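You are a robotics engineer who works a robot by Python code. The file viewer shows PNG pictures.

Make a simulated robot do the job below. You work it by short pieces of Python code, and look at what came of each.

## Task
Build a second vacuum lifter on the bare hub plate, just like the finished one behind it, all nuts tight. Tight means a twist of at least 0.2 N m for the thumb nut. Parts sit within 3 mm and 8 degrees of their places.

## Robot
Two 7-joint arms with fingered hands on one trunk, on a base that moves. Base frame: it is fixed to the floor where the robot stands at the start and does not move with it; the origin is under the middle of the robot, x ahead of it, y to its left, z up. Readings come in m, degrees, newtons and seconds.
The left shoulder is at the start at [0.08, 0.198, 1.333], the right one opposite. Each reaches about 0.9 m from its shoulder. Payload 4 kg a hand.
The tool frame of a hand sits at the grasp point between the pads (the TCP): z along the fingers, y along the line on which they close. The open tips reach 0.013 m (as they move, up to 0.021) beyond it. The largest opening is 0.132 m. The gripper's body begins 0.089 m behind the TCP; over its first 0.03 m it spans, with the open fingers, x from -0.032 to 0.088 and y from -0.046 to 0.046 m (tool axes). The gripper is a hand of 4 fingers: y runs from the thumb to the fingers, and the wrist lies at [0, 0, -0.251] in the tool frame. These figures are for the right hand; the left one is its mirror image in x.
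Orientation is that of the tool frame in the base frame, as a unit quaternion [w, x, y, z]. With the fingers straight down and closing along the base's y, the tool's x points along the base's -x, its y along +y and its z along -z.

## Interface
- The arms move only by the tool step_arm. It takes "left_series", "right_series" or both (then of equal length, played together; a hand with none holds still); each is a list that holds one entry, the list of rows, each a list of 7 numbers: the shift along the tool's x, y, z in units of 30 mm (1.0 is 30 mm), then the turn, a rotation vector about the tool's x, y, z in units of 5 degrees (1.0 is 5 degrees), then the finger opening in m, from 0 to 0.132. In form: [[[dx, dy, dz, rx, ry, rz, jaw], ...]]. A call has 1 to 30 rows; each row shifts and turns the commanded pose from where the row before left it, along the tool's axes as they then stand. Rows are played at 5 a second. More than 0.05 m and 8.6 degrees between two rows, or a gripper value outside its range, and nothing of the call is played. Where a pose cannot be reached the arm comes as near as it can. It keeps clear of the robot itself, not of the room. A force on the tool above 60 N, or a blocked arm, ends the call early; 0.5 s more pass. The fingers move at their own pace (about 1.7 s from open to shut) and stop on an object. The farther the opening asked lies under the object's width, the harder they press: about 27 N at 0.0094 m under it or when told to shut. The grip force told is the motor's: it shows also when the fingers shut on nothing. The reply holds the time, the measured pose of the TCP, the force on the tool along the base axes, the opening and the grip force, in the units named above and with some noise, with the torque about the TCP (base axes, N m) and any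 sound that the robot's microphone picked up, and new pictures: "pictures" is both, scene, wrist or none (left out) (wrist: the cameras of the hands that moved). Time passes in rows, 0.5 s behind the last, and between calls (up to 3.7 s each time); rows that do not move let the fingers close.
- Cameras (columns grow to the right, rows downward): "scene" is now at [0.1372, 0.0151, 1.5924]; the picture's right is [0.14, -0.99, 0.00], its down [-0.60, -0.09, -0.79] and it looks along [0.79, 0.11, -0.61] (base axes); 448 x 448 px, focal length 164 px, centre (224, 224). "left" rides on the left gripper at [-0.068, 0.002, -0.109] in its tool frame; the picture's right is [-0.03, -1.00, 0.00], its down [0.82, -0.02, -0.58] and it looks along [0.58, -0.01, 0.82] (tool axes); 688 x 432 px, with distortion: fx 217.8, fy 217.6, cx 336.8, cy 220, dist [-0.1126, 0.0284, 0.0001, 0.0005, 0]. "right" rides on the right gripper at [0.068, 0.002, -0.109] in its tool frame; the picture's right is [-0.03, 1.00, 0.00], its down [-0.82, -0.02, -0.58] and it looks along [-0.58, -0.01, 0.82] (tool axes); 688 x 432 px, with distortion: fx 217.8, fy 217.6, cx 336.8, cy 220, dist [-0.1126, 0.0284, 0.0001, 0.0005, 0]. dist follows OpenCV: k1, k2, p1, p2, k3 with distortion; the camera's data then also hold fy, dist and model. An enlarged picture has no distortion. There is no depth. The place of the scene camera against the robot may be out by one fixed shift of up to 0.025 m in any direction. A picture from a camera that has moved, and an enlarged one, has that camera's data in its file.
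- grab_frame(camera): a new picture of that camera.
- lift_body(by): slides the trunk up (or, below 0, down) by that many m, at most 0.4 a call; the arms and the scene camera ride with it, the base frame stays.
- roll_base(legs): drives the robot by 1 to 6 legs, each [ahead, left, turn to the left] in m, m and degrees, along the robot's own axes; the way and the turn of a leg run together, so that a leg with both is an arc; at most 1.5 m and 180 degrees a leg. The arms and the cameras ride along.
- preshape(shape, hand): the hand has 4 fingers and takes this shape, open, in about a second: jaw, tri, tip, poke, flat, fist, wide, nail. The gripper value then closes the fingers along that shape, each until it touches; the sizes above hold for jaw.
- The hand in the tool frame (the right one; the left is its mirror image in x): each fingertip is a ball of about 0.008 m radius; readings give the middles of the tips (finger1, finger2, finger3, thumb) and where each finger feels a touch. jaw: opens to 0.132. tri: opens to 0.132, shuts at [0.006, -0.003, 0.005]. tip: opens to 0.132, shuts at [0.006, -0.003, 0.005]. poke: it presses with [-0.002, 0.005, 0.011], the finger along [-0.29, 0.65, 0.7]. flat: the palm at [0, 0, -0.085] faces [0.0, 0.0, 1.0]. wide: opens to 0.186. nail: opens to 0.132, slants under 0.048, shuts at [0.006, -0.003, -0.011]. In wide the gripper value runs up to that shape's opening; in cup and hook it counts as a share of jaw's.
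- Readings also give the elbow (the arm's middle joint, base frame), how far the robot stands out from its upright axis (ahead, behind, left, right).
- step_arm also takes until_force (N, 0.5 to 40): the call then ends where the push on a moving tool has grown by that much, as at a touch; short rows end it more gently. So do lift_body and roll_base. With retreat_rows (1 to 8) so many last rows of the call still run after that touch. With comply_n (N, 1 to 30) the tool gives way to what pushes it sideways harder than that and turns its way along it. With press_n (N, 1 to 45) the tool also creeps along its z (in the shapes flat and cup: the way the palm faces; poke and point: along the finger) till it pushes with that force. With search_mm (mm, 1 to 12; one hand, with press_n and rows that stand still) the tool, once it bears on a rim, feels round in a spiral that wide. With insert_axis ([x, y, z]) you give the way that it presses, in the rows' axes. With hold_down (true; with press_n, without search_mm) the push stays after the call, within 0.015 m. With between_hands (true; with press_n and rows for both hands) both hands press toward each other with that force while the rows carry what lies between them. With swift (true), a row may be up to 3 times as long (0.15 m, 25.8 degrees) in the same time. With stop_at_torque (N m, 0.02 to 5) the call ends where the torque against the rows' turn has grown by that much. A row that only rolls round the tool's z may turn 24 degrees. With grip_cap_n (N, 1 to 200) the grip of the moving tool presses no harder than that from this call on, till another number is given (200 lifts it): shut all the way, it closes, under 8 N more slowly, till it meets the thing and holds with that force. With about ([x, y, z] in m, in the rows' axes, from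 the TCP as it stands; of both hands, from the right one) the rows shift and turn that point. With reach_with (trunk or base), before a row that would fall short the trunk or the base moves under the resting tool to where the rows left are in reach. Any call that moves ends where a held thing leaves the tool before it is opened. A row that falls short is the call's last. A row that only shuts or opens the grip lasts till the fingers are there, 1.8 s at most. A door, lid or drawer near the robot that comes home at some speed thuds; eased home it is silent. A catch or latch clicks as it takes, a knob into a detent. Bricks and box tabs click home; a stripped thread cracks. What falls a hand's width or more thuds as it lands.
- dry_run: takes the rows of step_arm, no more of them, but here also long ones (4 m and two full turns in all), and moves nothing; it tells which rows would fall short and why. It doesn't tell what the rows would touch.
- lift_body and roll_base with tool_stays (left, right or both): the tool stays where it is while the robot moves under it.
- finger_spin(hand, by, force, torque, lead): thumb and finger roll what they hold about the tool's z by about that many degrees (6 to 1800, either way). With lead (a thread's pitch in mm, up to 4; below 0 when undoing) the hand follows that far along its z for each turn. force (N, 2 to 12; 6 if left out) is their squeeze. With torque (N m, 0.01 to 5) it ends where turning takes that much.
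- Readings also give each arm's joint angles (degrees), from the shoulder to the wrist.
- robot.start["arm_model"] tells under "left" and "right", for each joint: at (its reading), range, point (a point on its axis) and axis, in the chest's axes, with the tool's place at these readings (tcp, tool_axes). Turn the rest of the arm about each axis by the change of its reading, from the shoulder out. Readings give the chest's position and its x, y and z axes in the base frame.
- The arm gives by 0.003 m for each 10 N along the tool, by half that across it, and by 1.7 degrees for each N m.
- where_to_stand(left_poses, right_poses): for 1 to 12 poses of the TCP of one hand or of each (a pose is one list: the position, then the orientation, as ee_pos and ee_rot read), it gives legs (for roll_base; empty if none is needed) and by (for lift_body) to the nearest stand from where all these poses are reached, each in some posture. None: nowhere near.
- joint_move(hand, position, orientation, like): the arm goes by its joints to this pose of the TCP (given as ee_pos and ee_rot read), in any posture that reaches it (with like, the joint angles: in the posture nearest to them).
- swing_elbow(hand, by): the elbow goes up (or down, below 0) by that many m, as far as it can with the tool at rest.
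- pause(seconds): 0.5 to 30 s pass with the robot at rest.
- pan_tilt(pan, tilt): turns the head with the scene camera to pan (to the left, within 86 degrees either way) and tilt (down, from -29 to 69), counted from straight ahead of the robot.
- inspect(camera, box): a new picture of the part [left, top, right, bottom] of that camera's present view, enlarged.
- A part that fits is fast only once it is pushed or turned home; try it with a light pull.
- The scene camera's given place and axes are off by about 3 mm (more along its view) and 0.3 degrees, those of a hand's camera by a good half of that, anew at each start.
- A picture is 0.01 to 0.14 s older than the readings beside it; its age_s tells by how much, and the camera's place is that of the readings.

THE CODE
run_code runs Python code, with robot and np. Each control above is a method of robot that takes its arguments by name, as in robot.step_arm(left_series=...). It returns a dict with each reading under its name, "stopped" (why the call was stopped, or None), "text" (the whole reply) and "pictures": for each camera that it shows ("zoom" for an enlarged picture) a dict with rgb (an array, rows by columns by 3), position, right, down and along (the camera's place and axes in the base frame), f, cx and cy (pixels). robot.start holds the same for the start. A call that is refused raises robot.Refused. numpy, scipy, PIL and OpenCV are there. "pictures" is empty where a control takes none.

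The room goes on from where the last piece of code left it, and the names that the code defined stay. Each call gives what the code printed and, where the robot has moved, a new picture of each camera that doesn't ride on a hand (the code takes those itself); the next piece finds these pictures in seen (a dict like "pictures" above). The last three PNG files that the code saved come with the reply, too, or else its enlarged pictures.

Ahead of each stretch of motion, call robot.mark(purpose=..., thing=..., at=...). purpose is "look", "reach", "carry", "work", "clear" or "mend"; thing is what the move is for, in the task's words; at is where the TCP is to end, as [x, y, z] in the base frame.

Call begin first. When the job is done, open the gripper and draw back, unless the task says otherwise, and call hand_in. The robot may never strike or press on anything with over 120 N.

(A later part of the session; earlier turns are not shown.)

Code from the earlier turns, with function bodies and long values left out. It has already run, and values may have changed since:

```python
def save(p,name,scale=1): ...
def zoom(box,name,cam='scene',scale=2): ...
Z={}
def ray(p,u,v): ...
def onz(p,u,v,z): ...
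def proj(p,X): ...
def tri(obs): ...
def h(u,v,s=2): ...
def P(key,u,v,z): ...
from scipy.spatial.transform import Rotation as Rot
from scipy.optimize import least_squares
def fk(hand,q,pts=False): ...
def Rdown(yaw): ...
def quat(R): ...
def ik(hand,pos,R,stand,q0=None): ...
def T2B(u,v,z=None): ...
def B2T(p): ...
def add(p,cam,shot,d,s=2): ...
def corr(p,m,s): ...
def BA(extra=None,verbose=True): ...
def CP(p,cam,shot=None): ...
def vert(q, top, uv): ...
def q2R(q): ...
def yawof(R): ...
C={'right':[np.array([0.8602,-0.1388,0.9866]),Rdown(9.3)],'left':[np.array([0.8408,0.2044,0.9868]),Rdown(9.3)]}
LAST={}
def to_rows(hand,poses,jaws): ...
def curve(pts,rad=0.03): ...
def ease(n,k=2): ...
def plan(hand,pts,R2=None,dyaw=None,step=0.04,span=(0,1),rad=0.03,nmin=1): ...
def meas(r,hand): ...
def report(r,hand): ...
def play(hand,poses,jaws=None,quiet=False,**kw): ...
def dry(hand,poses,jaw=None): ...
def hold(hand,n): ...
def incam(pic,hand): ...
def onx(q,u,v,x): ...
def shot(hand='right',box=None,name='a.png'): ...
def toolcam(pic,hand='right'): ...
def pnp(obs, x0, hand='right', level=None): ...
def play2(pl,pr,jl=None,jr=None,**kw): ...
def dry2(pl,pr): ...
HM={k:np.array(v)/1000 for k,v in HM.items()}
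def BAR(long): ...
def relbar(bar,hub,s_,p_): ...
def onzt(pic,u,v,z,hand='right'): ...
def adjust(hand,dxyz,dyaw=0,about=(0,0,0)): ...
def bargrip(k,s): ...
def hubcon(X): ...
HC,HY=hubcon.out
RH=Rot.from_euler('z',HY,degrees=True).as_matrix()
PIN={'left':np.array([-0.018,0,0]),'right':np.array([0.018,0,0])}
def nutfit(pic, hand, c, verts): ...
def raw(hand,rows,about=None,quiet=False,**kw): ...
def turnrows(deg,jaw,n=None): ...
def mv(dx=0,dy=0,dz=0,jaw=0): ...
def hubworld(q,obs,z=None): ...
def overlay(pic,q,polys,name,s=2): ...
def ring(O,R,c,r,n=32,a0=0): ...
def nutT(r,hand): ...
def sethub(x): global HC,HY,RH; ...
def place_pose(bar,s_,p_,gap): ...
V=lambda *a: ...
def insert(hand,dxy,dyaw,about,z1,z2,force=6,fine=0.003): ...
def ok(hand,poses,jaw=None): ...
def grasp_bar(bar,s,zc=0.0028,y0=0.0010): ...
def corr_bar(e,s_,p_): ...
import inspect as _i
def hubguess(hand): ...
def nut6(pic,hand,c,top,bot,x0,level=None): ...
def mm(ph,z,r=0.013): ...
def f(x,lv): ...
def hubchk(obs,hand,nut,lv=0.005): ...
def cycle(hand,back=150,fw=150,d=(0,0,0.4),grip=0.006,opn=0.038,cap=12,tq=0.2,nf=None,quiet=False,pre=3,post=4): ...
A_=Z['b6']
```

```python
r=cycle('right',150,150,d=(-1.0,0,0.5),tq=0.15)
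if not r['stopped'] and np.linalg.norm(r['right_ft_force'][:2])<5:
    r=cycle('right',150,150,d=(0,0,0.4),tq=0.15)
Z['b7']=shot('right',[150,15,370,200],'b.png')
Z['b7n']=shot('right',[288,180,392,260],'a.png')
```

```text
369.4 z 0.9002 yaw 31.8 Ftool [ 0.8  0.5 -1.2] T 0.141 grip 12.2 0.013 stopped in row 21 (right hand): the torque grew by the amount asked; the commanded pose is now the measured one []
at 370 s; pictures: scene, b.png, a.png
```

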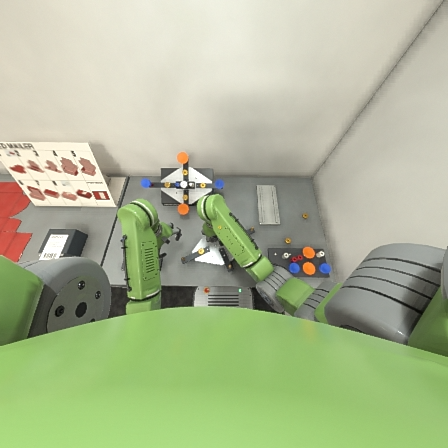

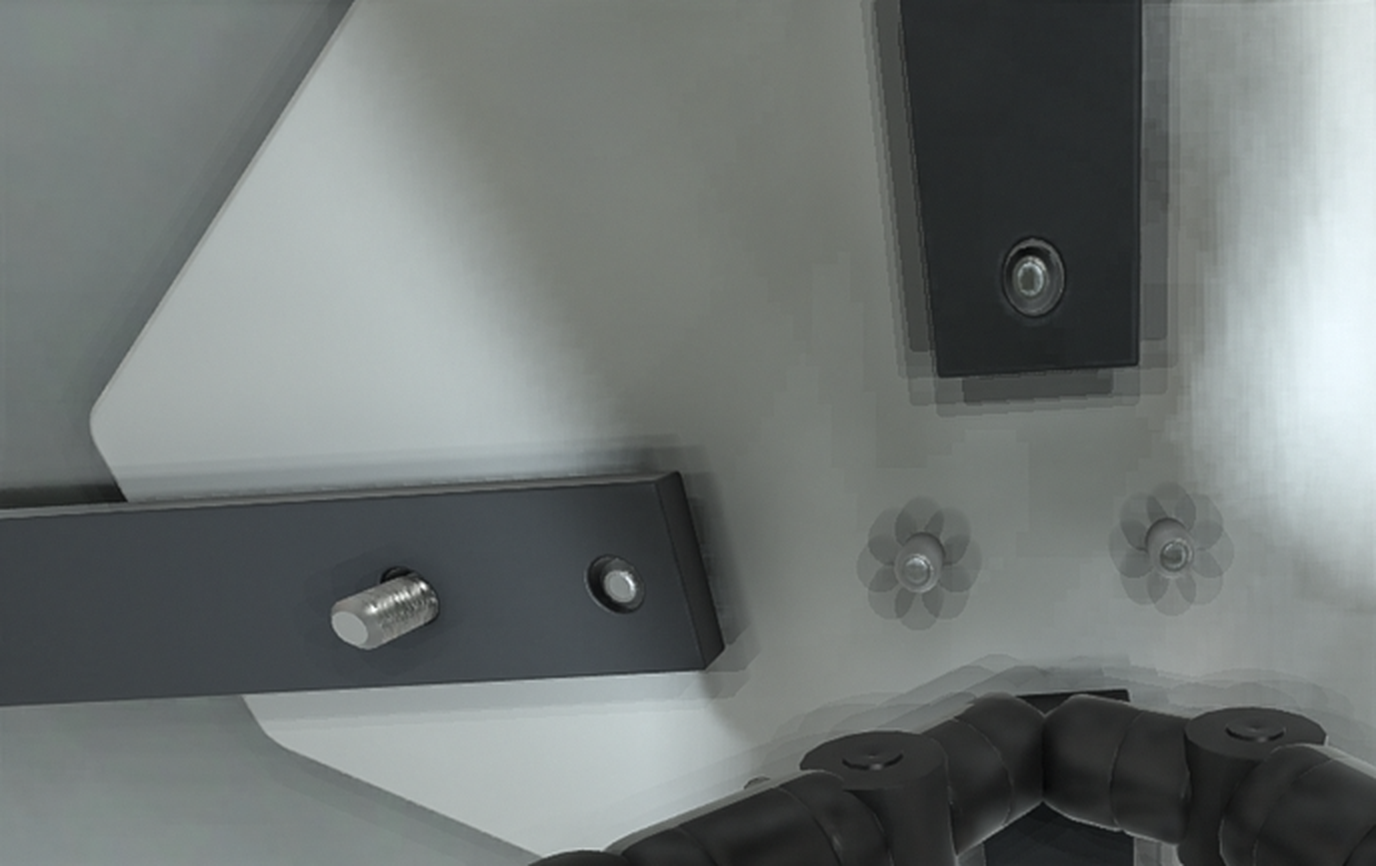

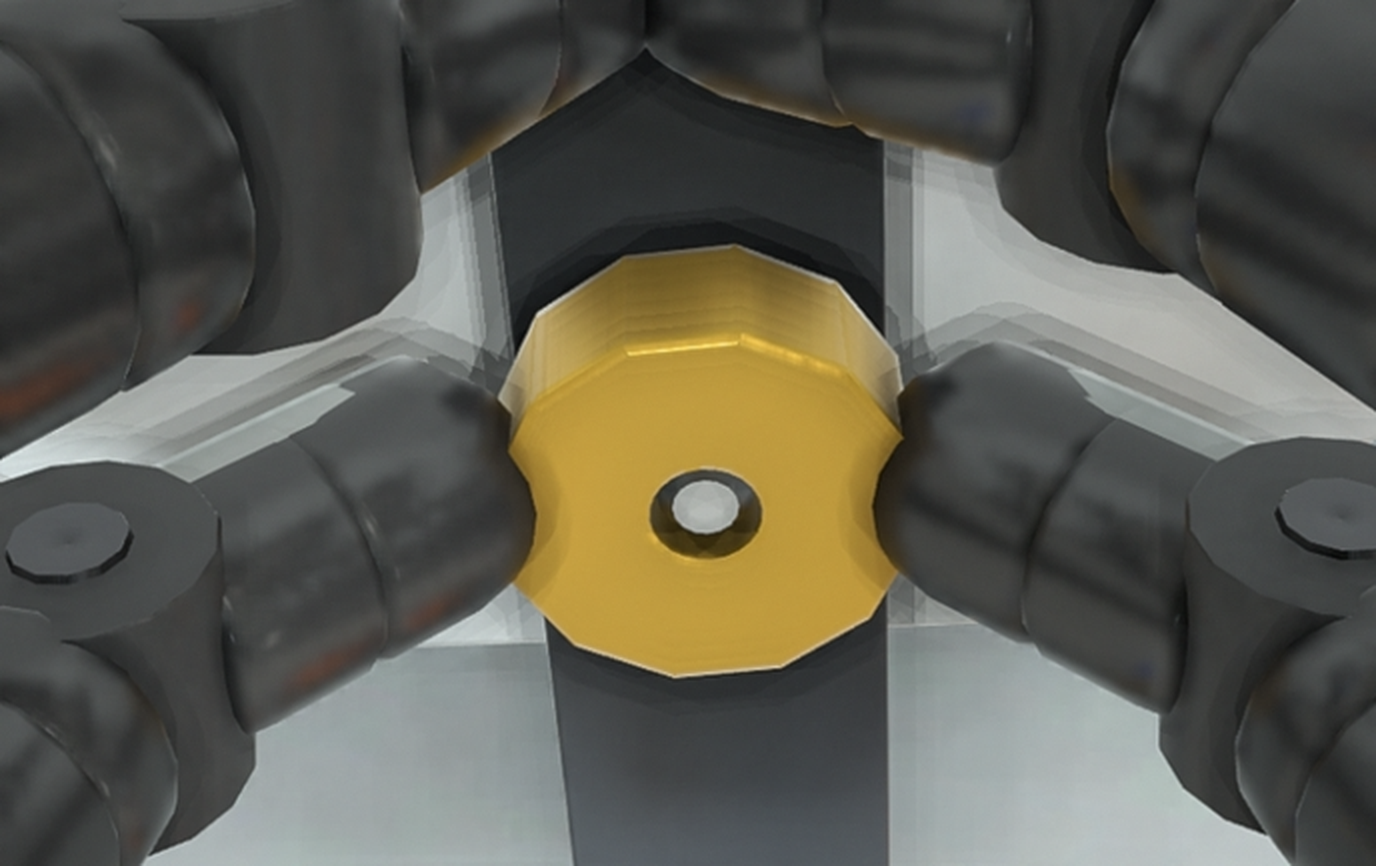

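```python
A_=Z['b7']
O,Rh=hubchk([(A_,HM['sR'],350,628),(A_,HM['pR'],620,584),(A_,HM['cR'],917,570),(A_,HM['cL'],1175,554),(A_,HM['pF'],1029,276)],'right',(58,0))
Xn,an=nutfit(Z['b7n'],'right',(706,513),[(626,346),(741,335),(845,370),(677,678),(782,667),(576,646),(871,619)])
r=raw('right',mv(jaw=0.004)*3+[[0,0,0,0,0,0.4,0.004]]*20,about=PIN['right'],grip_cap_n=21,stop_at_torque=0.18)
p,R=meas(r,'right'); 
if r['stopped']: C['right']=[p,Rdown(yawof(R))]
print(nutT(r,'right'))
Z['b8']=shot('right',[150,15,370,200],'b.png')
Z['b8n']=shot('right',[288,180,392,260],'a.png')
```

```text
pnp [39.95  0.82 25.66] yaw,tilt [1.82 0.03 0.03] rms 0.35
stud at bar top [-18.03   2.67  15.69] hub world [ 0.7848 -0.0064  0.8745] 33.62
nut top [-17.6   2.7   1.9] corner angle from tool x 9.4
t=383.0 right pos [0.8152 0.0256 0.9005] d(mm) [-1.5 -0.3  0.3] yaw -8.26 drot [-0.08  0.47 -0.06] F [-5.8, 0.1, 0.2] T [-0.03, 0.02, 0.26] open 0.0127 grip 20.6 stopped None
    right_fingertips: [[0.0184, 0.0043, 0.0009], [-0.0182, 0.0176, 0.0044], [-0.0178, -0.0146, 0.0054], [0.0185, -0.0062, 0.0016]]
    right_touch: [-, [-0.0194, 0.0132, 0.0052], [-0.0178, -0.011, 0.0049], -]
    right_joint angles: [-41.5, -4.6, 18.4, 95.5, 125.3, 141.3, 94.1]
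    right joints allow a turn about the tool's z of: [80.0, -280.0]
    chest position: [0.4758, -0.0717, 1.4069]
0.273
at 384 s; pictures: scene, b.png, a.png
```

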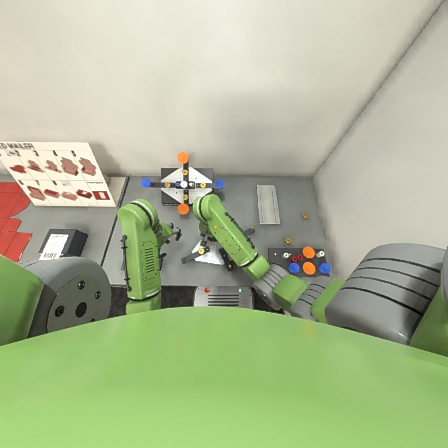

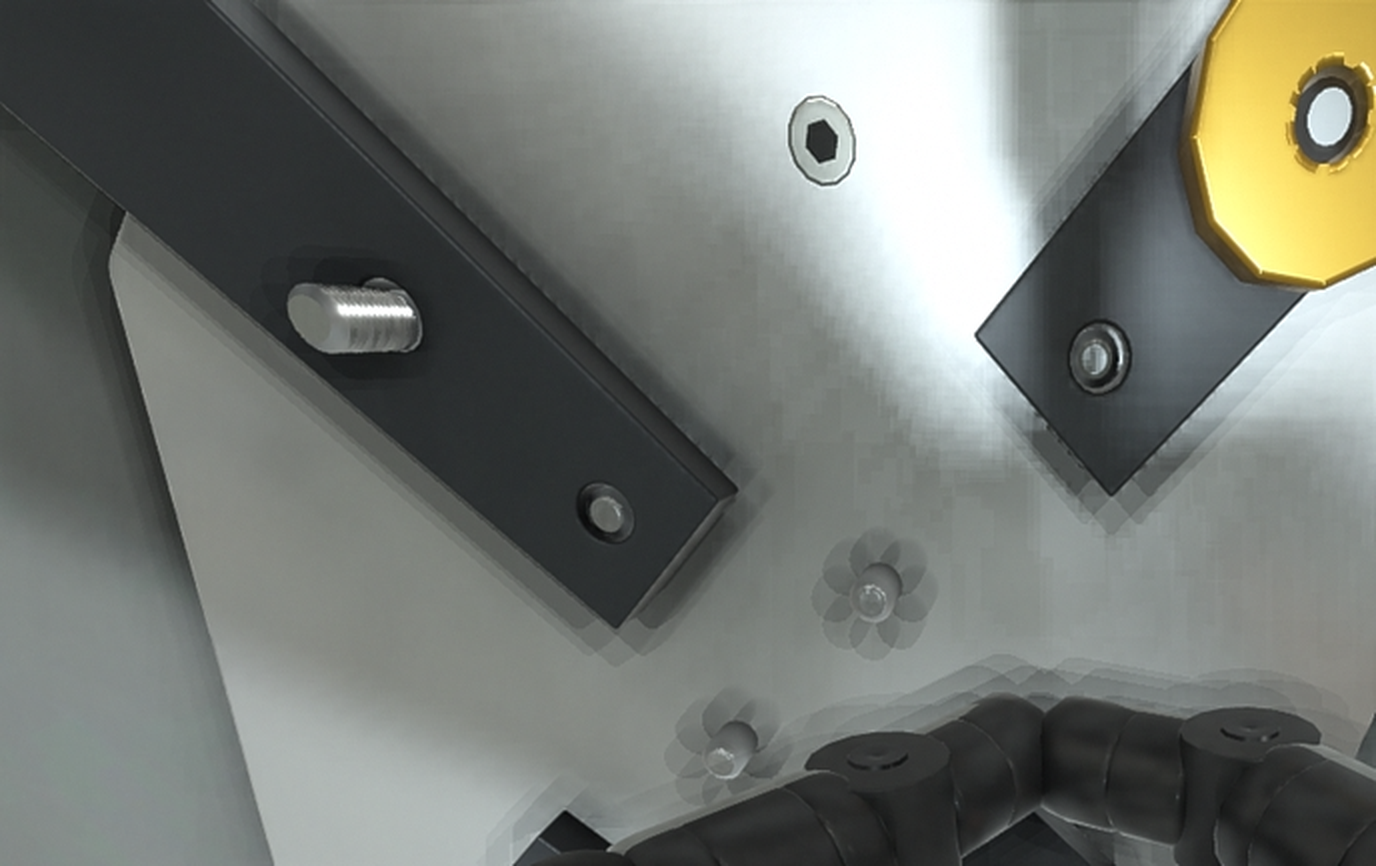

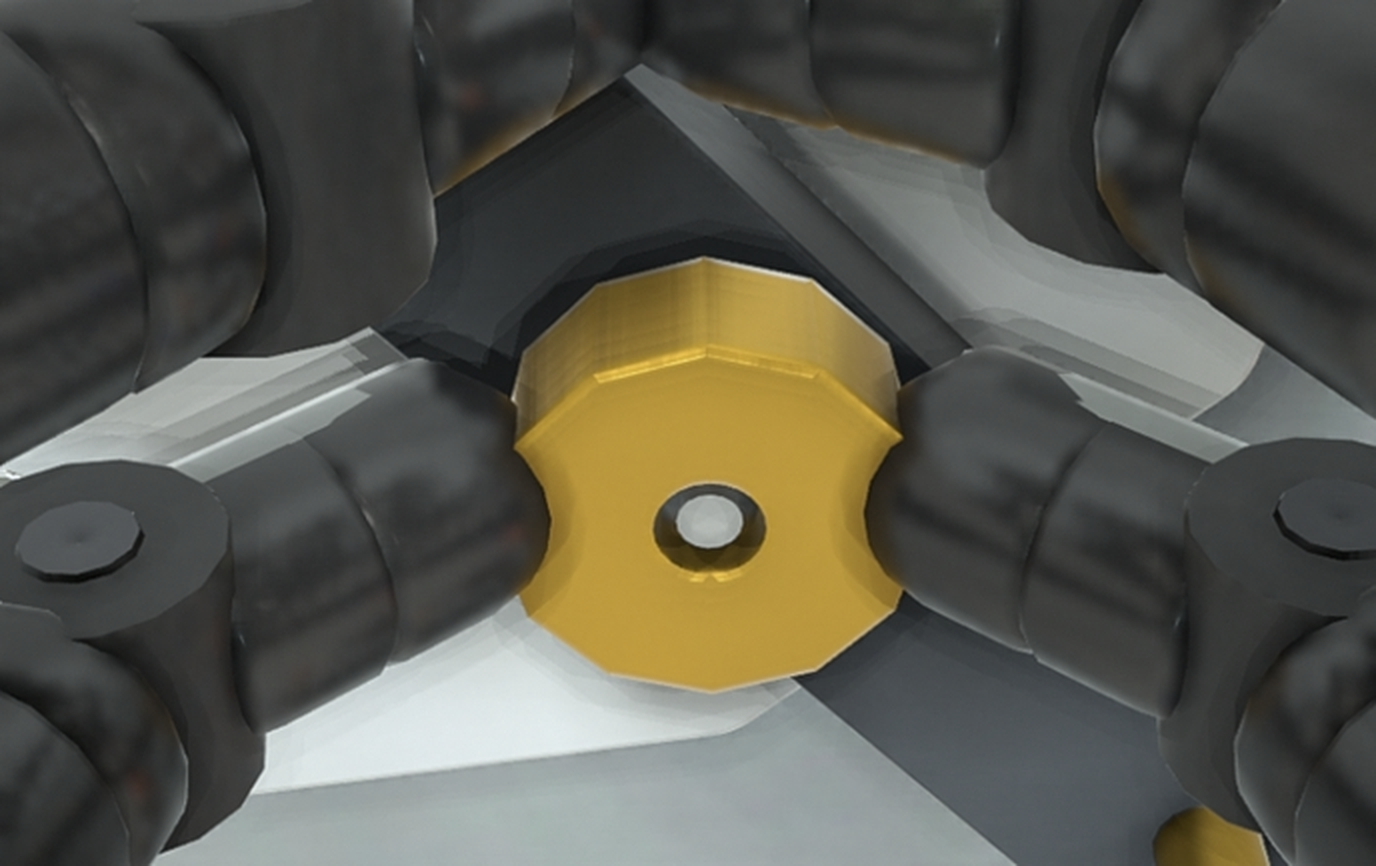

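```python
r=raw('right',mv(dx=-0.5,dy=0.5,jaw=0.002)+mv(jaw=0.002)+[[0,0,0,0,0,0.4,0.002]]*8,about=PIN['right'],grip_cap_n=27,stop_at_torque=0.09)
p,R=meas(r,'right'); 
if r['stopped']: C['right']=[p,Rdown(yawof(R))]
print(nutT(r,'right'))
Z['b9']=shot('right',[150,15,370,200],'b.png')
Z['b9n']=shot('right',[288,180,392,260],'a.png')
```

```text
t=392.3 right pos [0.8142 0.0259 0.9002] d(mm) [-3.4 -2.2  0. ] yaw -11.36 drot [0.03 0.23 2.84] F [-2.3, 0.6, 0.9] T [0.01, 0.0, 0.31] open 0.0126 grip 27.4 stopped stopped in row 5 (right hand): the torque grew by the amount asked; the commanded pose is now the measured one
    right_fingertips: [[0.0184, 0.0043, 0.0009], [-0.0182, 0.0176, 0.0044], [-0.0178, -0.0146, 0.0054], [0.0185, -0.0062, 0.0016]]
    right_touch: [-, [-0.0192, 0.0136, 0.0044], [-0.0178, -0.0115, 0.0051], -]
    right_joint angles: [-41.8, -4.3, 17.9, 95.8, 125.4, 141.1, 97.6]
    right joints allow a turn about the tool's z of: [70.0, -280.0]
    chest position: [0.4775, -0.0742, 1.4059]
    stopped in row 5 (right hand): the torque grew by the amount asked; the commanded pose is now the measured one
0.308
at 393 s; pictures: scene, b.png, a.png
```

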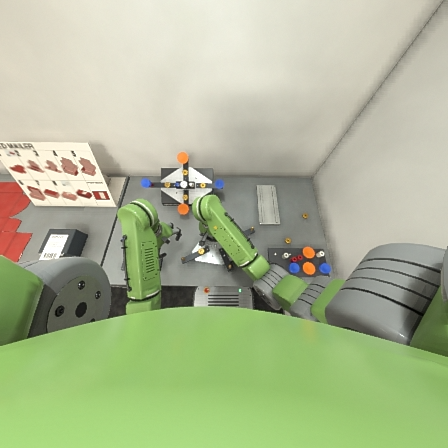

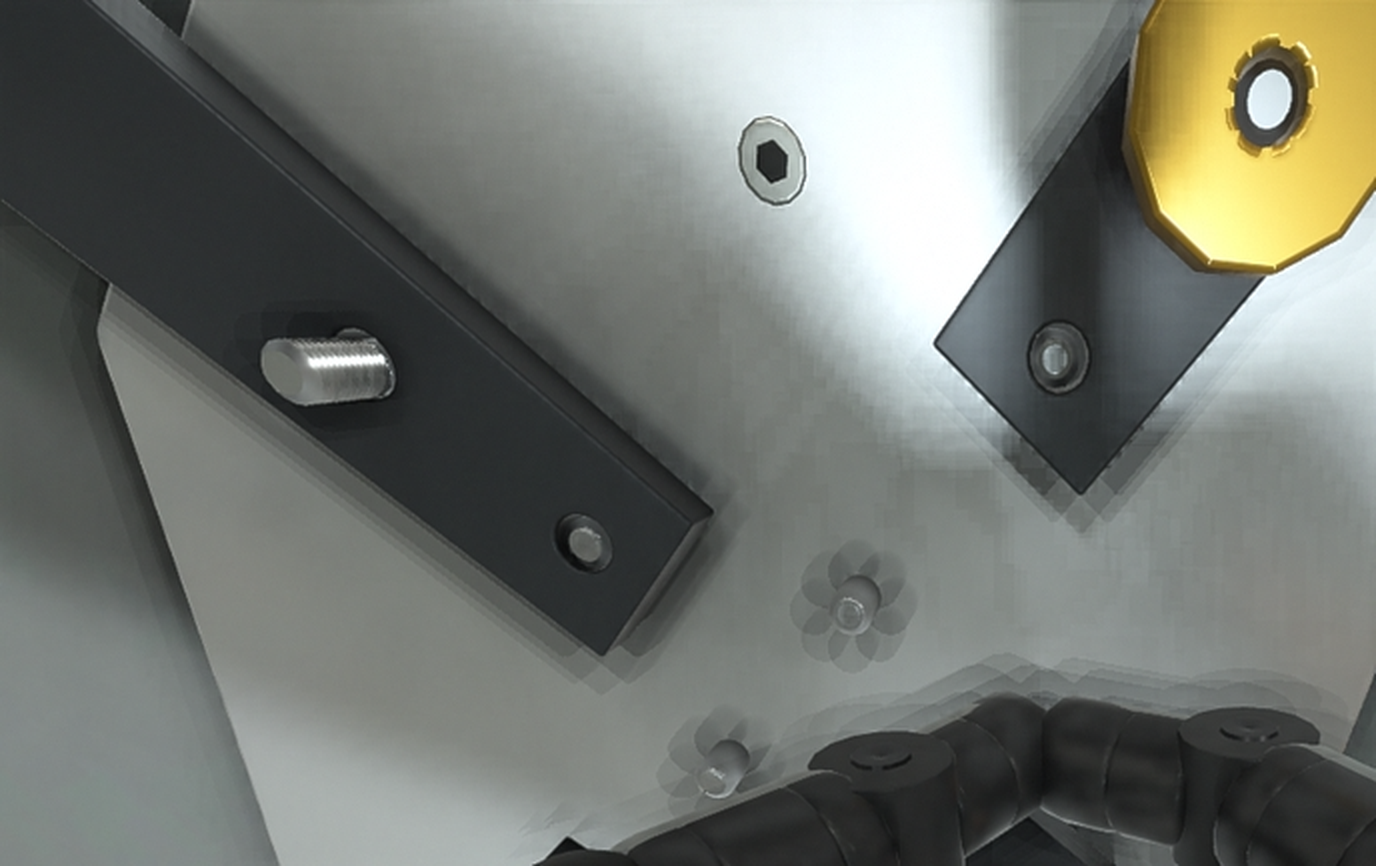

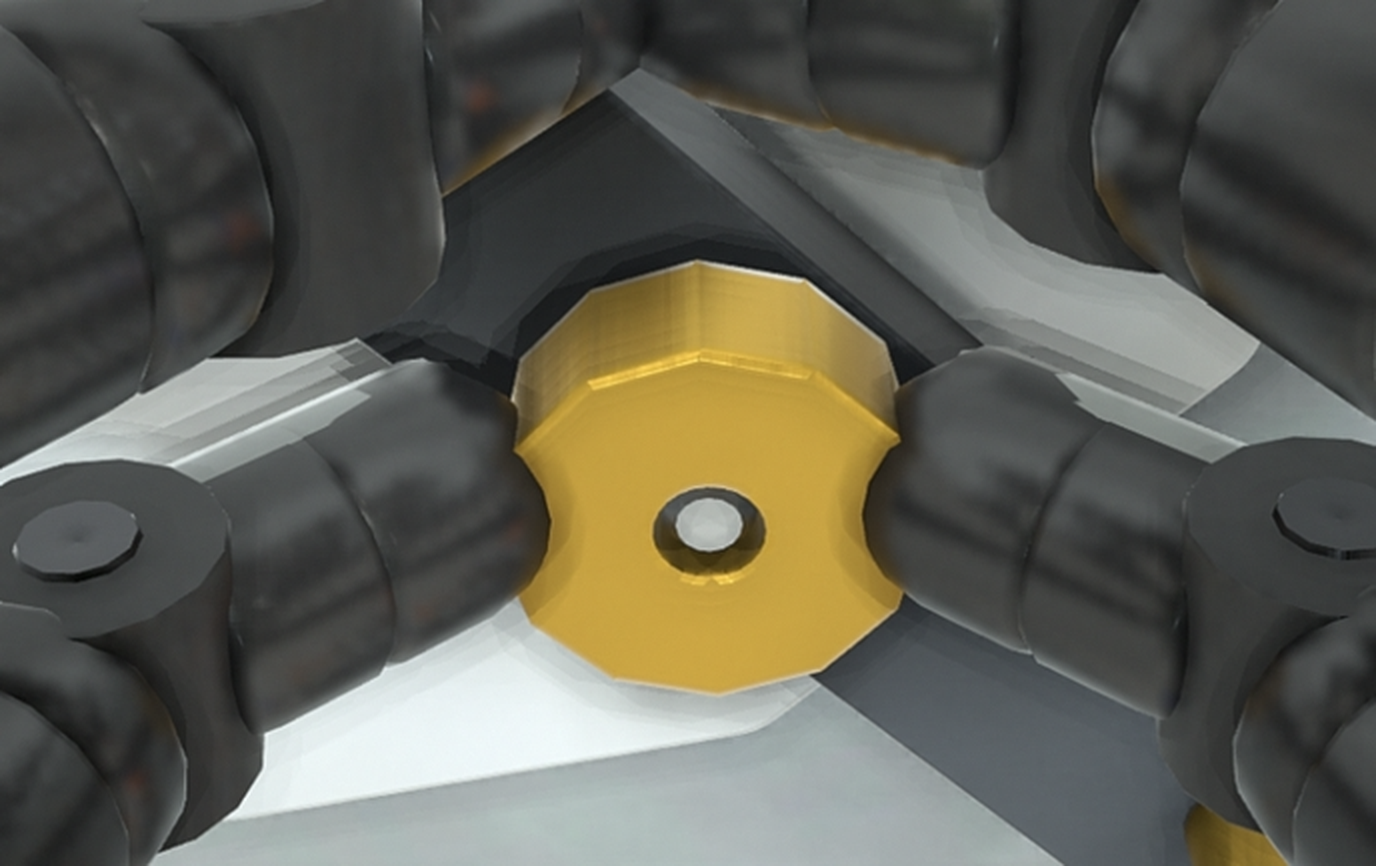

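```python
n4=np.array([1.002,-0.406,0.8746])
RT=Rdown(-55); pT=n4+[0,0,0.036]-RT@PIN['right']
p0=C['right'][0]
ps=plan('right',[np.r_[p0[:2],0.96],np.r_[pT[:2],0.96],pT],R2=RT,step=0.048,span=(0.15,0.85),rad=0.03)
print(len(ps), robot.dry_run(right_series=[to_rows('right',ps,[0.04]*len(ps))])['text'])
print(LAST['r']['right_elbow'])
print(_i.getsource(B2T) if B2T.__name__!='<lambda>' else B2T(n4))
```

```text
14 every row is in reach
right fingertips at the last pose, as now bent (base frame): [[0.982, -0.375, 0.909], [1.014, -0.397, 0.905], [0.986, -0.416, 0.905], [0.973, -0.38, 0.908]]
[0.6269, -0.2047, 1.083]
at 395 s; pictures: scene
```

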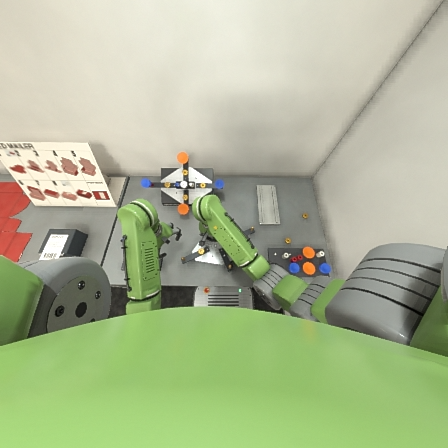

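```python
def stand():
    r=LAST['r']; cp=r['chest position']; ax=np.array(r['chest axes']); return (cp[0],cp[1],np.degrees(np.arctan2(ax[0][1],ax[0][0])),cp[2])
print([k for k in LAST['r'].keys()])
def armpts(hand,p,R,st=None,q0=None):
    st=st or stand(); q,e=ik(hand,p,R,st,LAST['r'][hand+'_joint angles'] if q0 is None else q0); t,a,o=fk(hand,q,True)
    Rb=Rot.from_euler('z',st[2],degrees=True).as_matrix()
    return q,e,np.array([Rb@x+[st[0],st[1],st[3]] for x in o])
try:
    q,e,o=armpts('right',pT,RT); print(q.round(0),e); print(np.array([B2T(x) for x in o]))
except Exception as ex: print(ex)
```

```text
['stopped', 'text', 't', 'left_ee_pos', 'left_ee_rot', 'left_ft_force', 'left_ft_torque', 'left_opening', 'left_grasp_force', 'left_shape', 'left_fingertips', 'left_joint angles', 'left_elbow', 'right_ee_pos', 'right_ee_rot', 'right_ft_force', 'right_ft_torque', 'right_opening', 'right_grasp_force', 'right_shape', 'right_fingertips', 'right_touch', 'right_joint angles', 'right_elbow', "right joints allow a turn about the tool's z of", 'trunk travel left (down, up)', 'robot x, y, heading', 'stands out', 'chest position', 'chest axes', 'head pan, tilt', 'stopped in row 5 (right hand)', 'pictures']
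[ 28.   7.  18.  83. 128. 138.  74.] 0.0002100446347214502
[[ 0.5436 -0.3387  1.5061]
 [ 0.5437 -0.3387  1.4061]
 [ 0.5625 -0.3481  1.2394]
 [ 0.6555 -0.3948  1.1027]
 [ 0.7485 -0.4415  1.0984]
 [ 0.9249 -0.5303  1.1619]
 [ 0.9248 -0.5303  1.0919]]
at 395 s; pictures: none, as the robot has not moved
```

```python
robot.mark(purpose='clear',thing='thumb nut',at=[float(x) for x in np.r_[p0[:2],0.95]])
r=play('right',hold('right',2),0.038,quiet=True)
robot.mark(purpose='reach',thing='thumb nut',at=[float(x) for x in pT-[0,0,0.033]])
r=play('right',ps+[ps[-1]]*2,0.04)
Z['n4w']=shot('right',None,'b.png')
Z['n4']=shot('right',[298,168,384,222],'a.png')
```

```text
t=400.6 right pos [ 0.9871 -0.3934  0.9099] d(mm) [-4.6 -2.1 -0.7] yaw -55.44 drot [ 0.26  0.25 -0.44] F [-0.1, -0.5, 1.3] T [0.0, 0.02, -0.03] open 0.0404 grip 0.0 stopped None
    right_mean force: [0.24, 0.15, -0.12]
    right_fingertips: [[0.0184, 0.0279, 0.005], [-0.0179, 0.0286, 0.0055], [-0.0181, -0.0279, 0.0054], [0.0191, -0.0279, 0.0051]]
    right_joint angles: [28.2, 6.7, 17.4, 83.3, 127.9, 137.5, 74.4]
    right joints allow a turn about the tool's z of: [100.0, -260.0]
    chest position: [0.4782, -0.0746, 1.4114]
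at 401 s; pictures: scene, b.png, a.png
```

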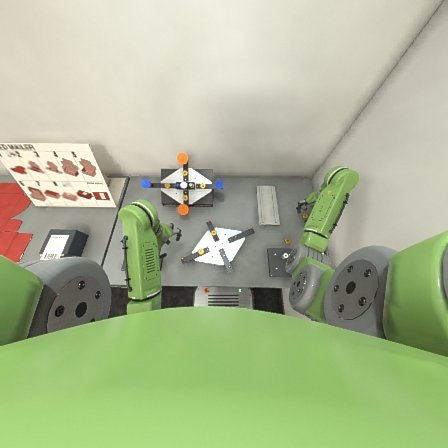

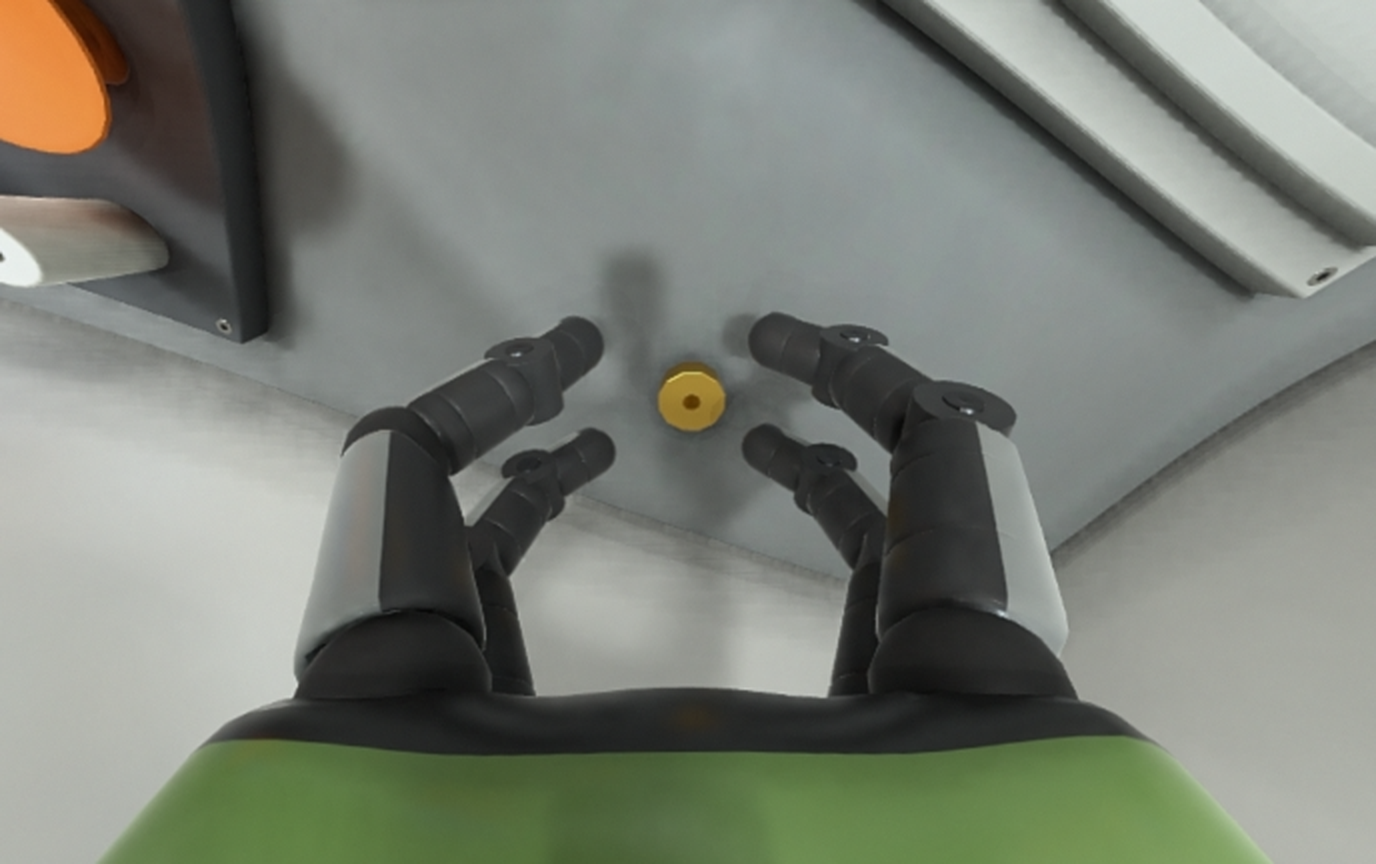

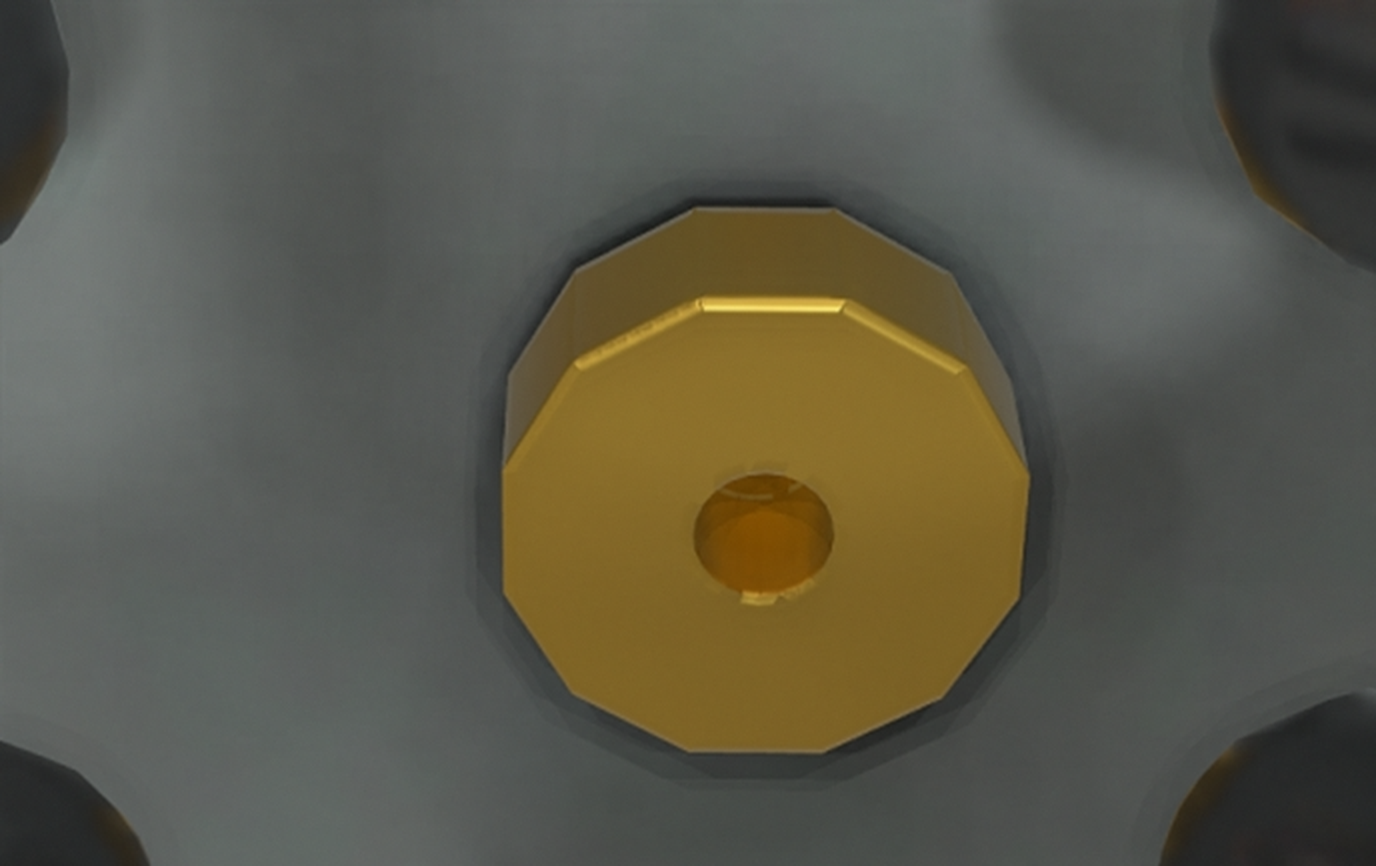

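```python
def nutL(pic,hand,top,bot,x0):
    # level nut; corners by nominal angle from the tool's x; returns the top centre and the corner angle
    q=toolcam(pic,hand)
    def f(x):
        e=[proj(q,x[:3]+np.array([0.013*np.cos(np.radians(ph)+x[3]),0.013*np.sin(np.radians(ph)+x[3]),dz]))[0]-h(*uv) for dd,dz in ((top,0.0007),(bot,0.0112)) for ph,uv in dd.items()]
        return np.concatenate(e)
    s=least_squares(f,np.r_[x0,0],x_scale=[.001]*3+[.01]); print('nut top',(s.x[:3]*1000).round(2),'turn',np.degrees(s.x[3]).round(1),'rms',np.sqrt(np.mean(s.fun**2)).round(2)); return s.x[:3],np.degrees(s.x[3])
X,da=nutL(Z['n4'],'right',{-15:(701,296),15:(846,298),45:(968,365),75:(1029,475),105:(1020,597),135:(944,697),165:(823,752),195:(689,751),225:(573,693),255:(504,590),285:(503,468),315:(573,361)},{-15:(695,208),15:(835,208),45:(951,271),-45:(574,270),-75:(509,374)},[-0.018,0,0.036])
p,R=meas(LAST['r'],'right'); print(p+R@X)
hand='right'; p0,R0=C[hand]
d=R0@(X-np.array([-0.0178,0.001,0.0026]))
pT,RT=adjust(hand,d,-da,PIN[hand])
ps=[adjust(hand,np.r_[d[:2]*min(1,t*1.5),d[2]*t],-da*min(1,t*1.5),PIN[hand]) for t in ease(5)]
if np.linalg.norm(d[:2])<0.01 and 0.03<-d[2]<0.036 and ok(hand,ps):
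    r=play(hand,ps+[ps[-1]],0.038,until_force=5)
    if not r['stopped']:
        r=play(hand,hold(hand,4),0.006,grip_cap_n=11)
Z['n4g']=shot('right',[308,194,372,246],'a.png')
```

```text
nut top [-18.53   6.47  35.49] turn 1.9 rms 1.21
[ 1.0028 -0.4048  0.8743]
t=402.7 right pos [ 0.993  -0.389   0.8762] d(mm) [-4.1 -0.6 -1.5] yaw -57.39 drot [ 0.32  0.35 -0.49] F [0.3, 0.1, 0.0] T [0.03, 0.02, -0.03] open 0.0386 grip 0.0 stopped None
    right_fingertips: [[0.0182, 0.0277, 0.0045], [-0.0178, 0.026, 0.005], [-0.018, -0.0272, 0.0056], [0.0184, -0.0274, 0.0052]]
    right_joint angles: [27.6, 9.2, 12.1, 80.5, 134.5, 128.0, 83.3]
    right joints allow a turn about the tool's z of: [90.0, -260.0]
    chest position: [0.4784, -0.0746, 1.4114]
t=408.5 right pos [ 0.9929 -0.3891  0.8763] d(mm) [-4.2 -0.7 -1.4] yaw -57.39 drot [ 0.32  0.35 -0.49] F [0.2, 0.0, -0.3] T [0.03, 0.01, -0.01] open 0.0129 grip 10.4 stopped None
    right_mean force: [0.05, -0.14, 0.03]
    right_fingertips: [[0.0178, 0.0041, 0.0009], [-0.0184, 0.0174, 0.0059], [-0.0183, -0.0197, 0.0062], [0.0196, -0.0077, 0.0029]]
    right_touch: [-, [-0.0186, 0.012, 0.0051], [-0.0168, -0.0137, 0.0062], -]
    right_joint angles: [27.6, 9.2, 12.1, 80.5, 134.4, 128.0, 83.3]
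    right joints allow a turn about the tool's z of: [90.0, -260.0]
    chest position: [0.4783, -0.0747, 1.4114]
at 409 s; pictures: scene, a.png
```

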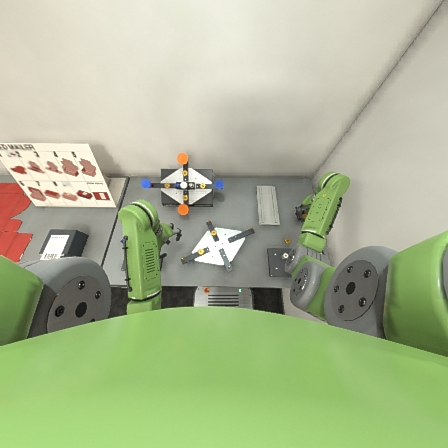

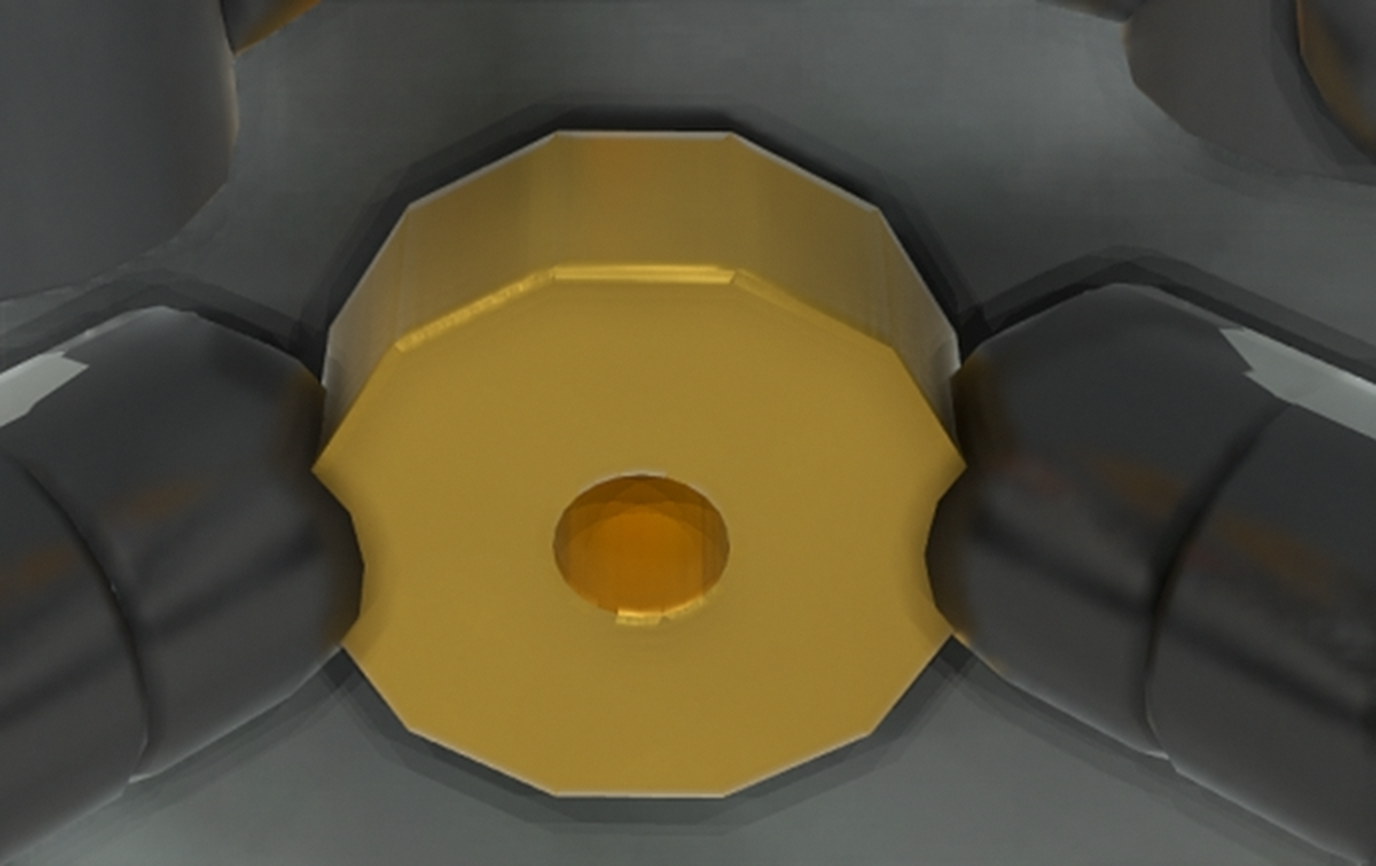

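```python
def plan(hand,pts,R2=None,dyaw=None,step=0.04,span=(0,1),rad=0.03,nmin=1,turn=8.4):
    p,R=C[hand]; out,s=curve([p]+list(pts),rad)
    if R2 is None: R2=R if dyaw is None else Rot.from_euler('z',dyaw,degrees=True).as_matrix()@R
    if dyaw is None: rv=Rot.from_matrix(R2@R.T).as_rotvec(); Rf=lambda t:Rot.from_rotvec(rv*t).as_matrix()@R
    else:
        rest=Rot.from_matrix((Rot.from_euler('z',dyaw,degrees=True).as_matrix()@R).T@R2).as_rotvec()
        Rf=lambda t:Rot.from_euler('z',dyaw*t,degrees=True).as_matrix()@R@Rot.from_rotvec(rest*t).as_matrix()
    for n in range(nmin,90):
        e=ease(n); poses=[(np.array([np.interp(x*s[-1],s,out[:,k]) for k in range(3)]) if s[-1]>0 else p.copy(),Rf(float(np.clip((x-span[0])/(span[1]-span[0]),0,1)))) for x in e]
        rows=np.array(to_rows(hand,poses,[0]*n))
        if np.linalg.norm(rows[:,:3],axis=1).max()*0.03<=step+1e-9 and np.linalg.norm(rows[:,3:6],axis=1).max()*5<=turn: return poses
sethub([0.7848,-0.0075,33.4])
stud=HC+RH@V(0,-85,22)
RT=Rdown(228); pT=stud+[0.002,0.001,0.0141+0.011]-RT@PIN['right']
p0,R0=C['right']
ps=plan('right',[np.r_[p0[:2],0.96],np.r_[pT[:2],0.96],pT],R2=RT,dyaw=228-yawof(R0),step=0.035,span=(0.15,0.95),rad=0.03,turn=20)
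print(len(ps))
for p_,R_ in ps: print(B2T(p_).round(3),round(yawof(R_)),B2T(p_+R_@[0.1,0,0])[1].round(3))
print(ok('right',ps))
print(robot.dry_run(right_series=[to_rows('right',ps[2::3]+[ps[-1]]+[(stud+[0,0,0.008]-Rdown(y)@PIN['right'],Rdown(y)) for y in range(228,-110,-30)],[0.006]*30)])['text'])
```

```text
20
[ 0.931 -0.528  0.886] -57 -0.437
[ 0.931 -0.528  0.903] -57 -0.437
[ 0.931 -0.528  0.928] -57 -0.437
[ 0.929 -0.521  0.952] -51 -0.436
[ 0.922 -0.499  0.96 ] -31 -0.436
[ 0.915 -0.475  0.96 ] -11 -0.441
[ 0.907 -0.451  0.96 ] 8 -0.451
[ 0.9   -0.426  0.96 ] 28 -0.46
[ 0.893 -0.402  0.96 ] 48 -0.466
[ 0.885 -0.378  0.96 ] 68 -0.464
[ 0.878 -0.354  0.96 ] 88 -0.452
[ 0.871 -0.33   0.96 ] 107 -0.428
[ 0.864 -0.305  0.96 ] 127 -0.393
[ 0.856 -0.281  0.96 ] 147 -0.347
[ 0.849 -0.257  0.96 ] 167 -0.294
[ 0.842 -0.233  0.96 ] -174 -0.236
[ 0.834 -0.208  0.96 ] -154 -0.178
[ 0.828 -0.188  0.947] -134 -0.127
[ 0.828 -0.185  0.931] -132 -0.122
[ 0.828 -0.185  0.923] -132 -0.122
True
every row is in reach
right fingertips at the last pose, as now bent (base frame): [[0.843, -0.044, 0.904], [0.848, -0.082, 0.899], [0.813, -0.074, 0.899], [0.831, -0.04, 0.902]]
at 411 s; pictures: scene
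```

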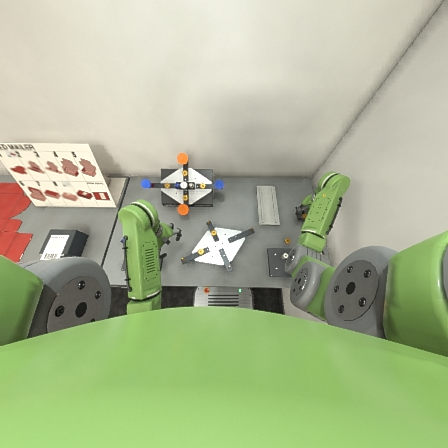

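```python
robot.mark(purpose='carry',thing='thumb nut',at=[float(x) for x in pT-[0,0,0.017]])
r=play('right',ps+[ps[-1]]*2,0.006,swift=True)
Z['c1']=shot('right',None,'c.png')
Z['c1n']=shot('right',[308,194,372,246],'a.png')
Z['c1a']=shot('right',[180,20,460,200],'b.png')
```

```text
t=415.4 right pos [ 0.8439 -0.0641  0.9237] d(mm) [-1.7 -0.   1.1] yaw -132.61 drot [ 0.06  0.15 -0.61] F [0.2, -0.8, -0.5] T [0.0, -0.03, 0.02] open 0.0128 grip 11.1 stopped None
    right_mean force: [0.06, 0.35, -0.76]
    right_fingertips: [[0.0178, 0.0041, 0.0009], [-0.0184, 0.0174, 0.0059], [-0.0179, -0.0187, 0.0051], [0.0196, -0.0077, 0.0029]]
    right_touch: [-, [-0.0202, 0.0121, 0.0058], [-0.017, -0.0145, 0.0051], -]
    right_joint angles: [-27.5, -37.9, 69.0, 69.9, 135.6, 126.2, -145.1]
    right joints allow a turn about the tool's z of: [340.0, -30.0]
    chest position: [0.4764, -0.0732, 1.4108]
at 417 s; pictures: scene, c.png, a.png, b.png
```

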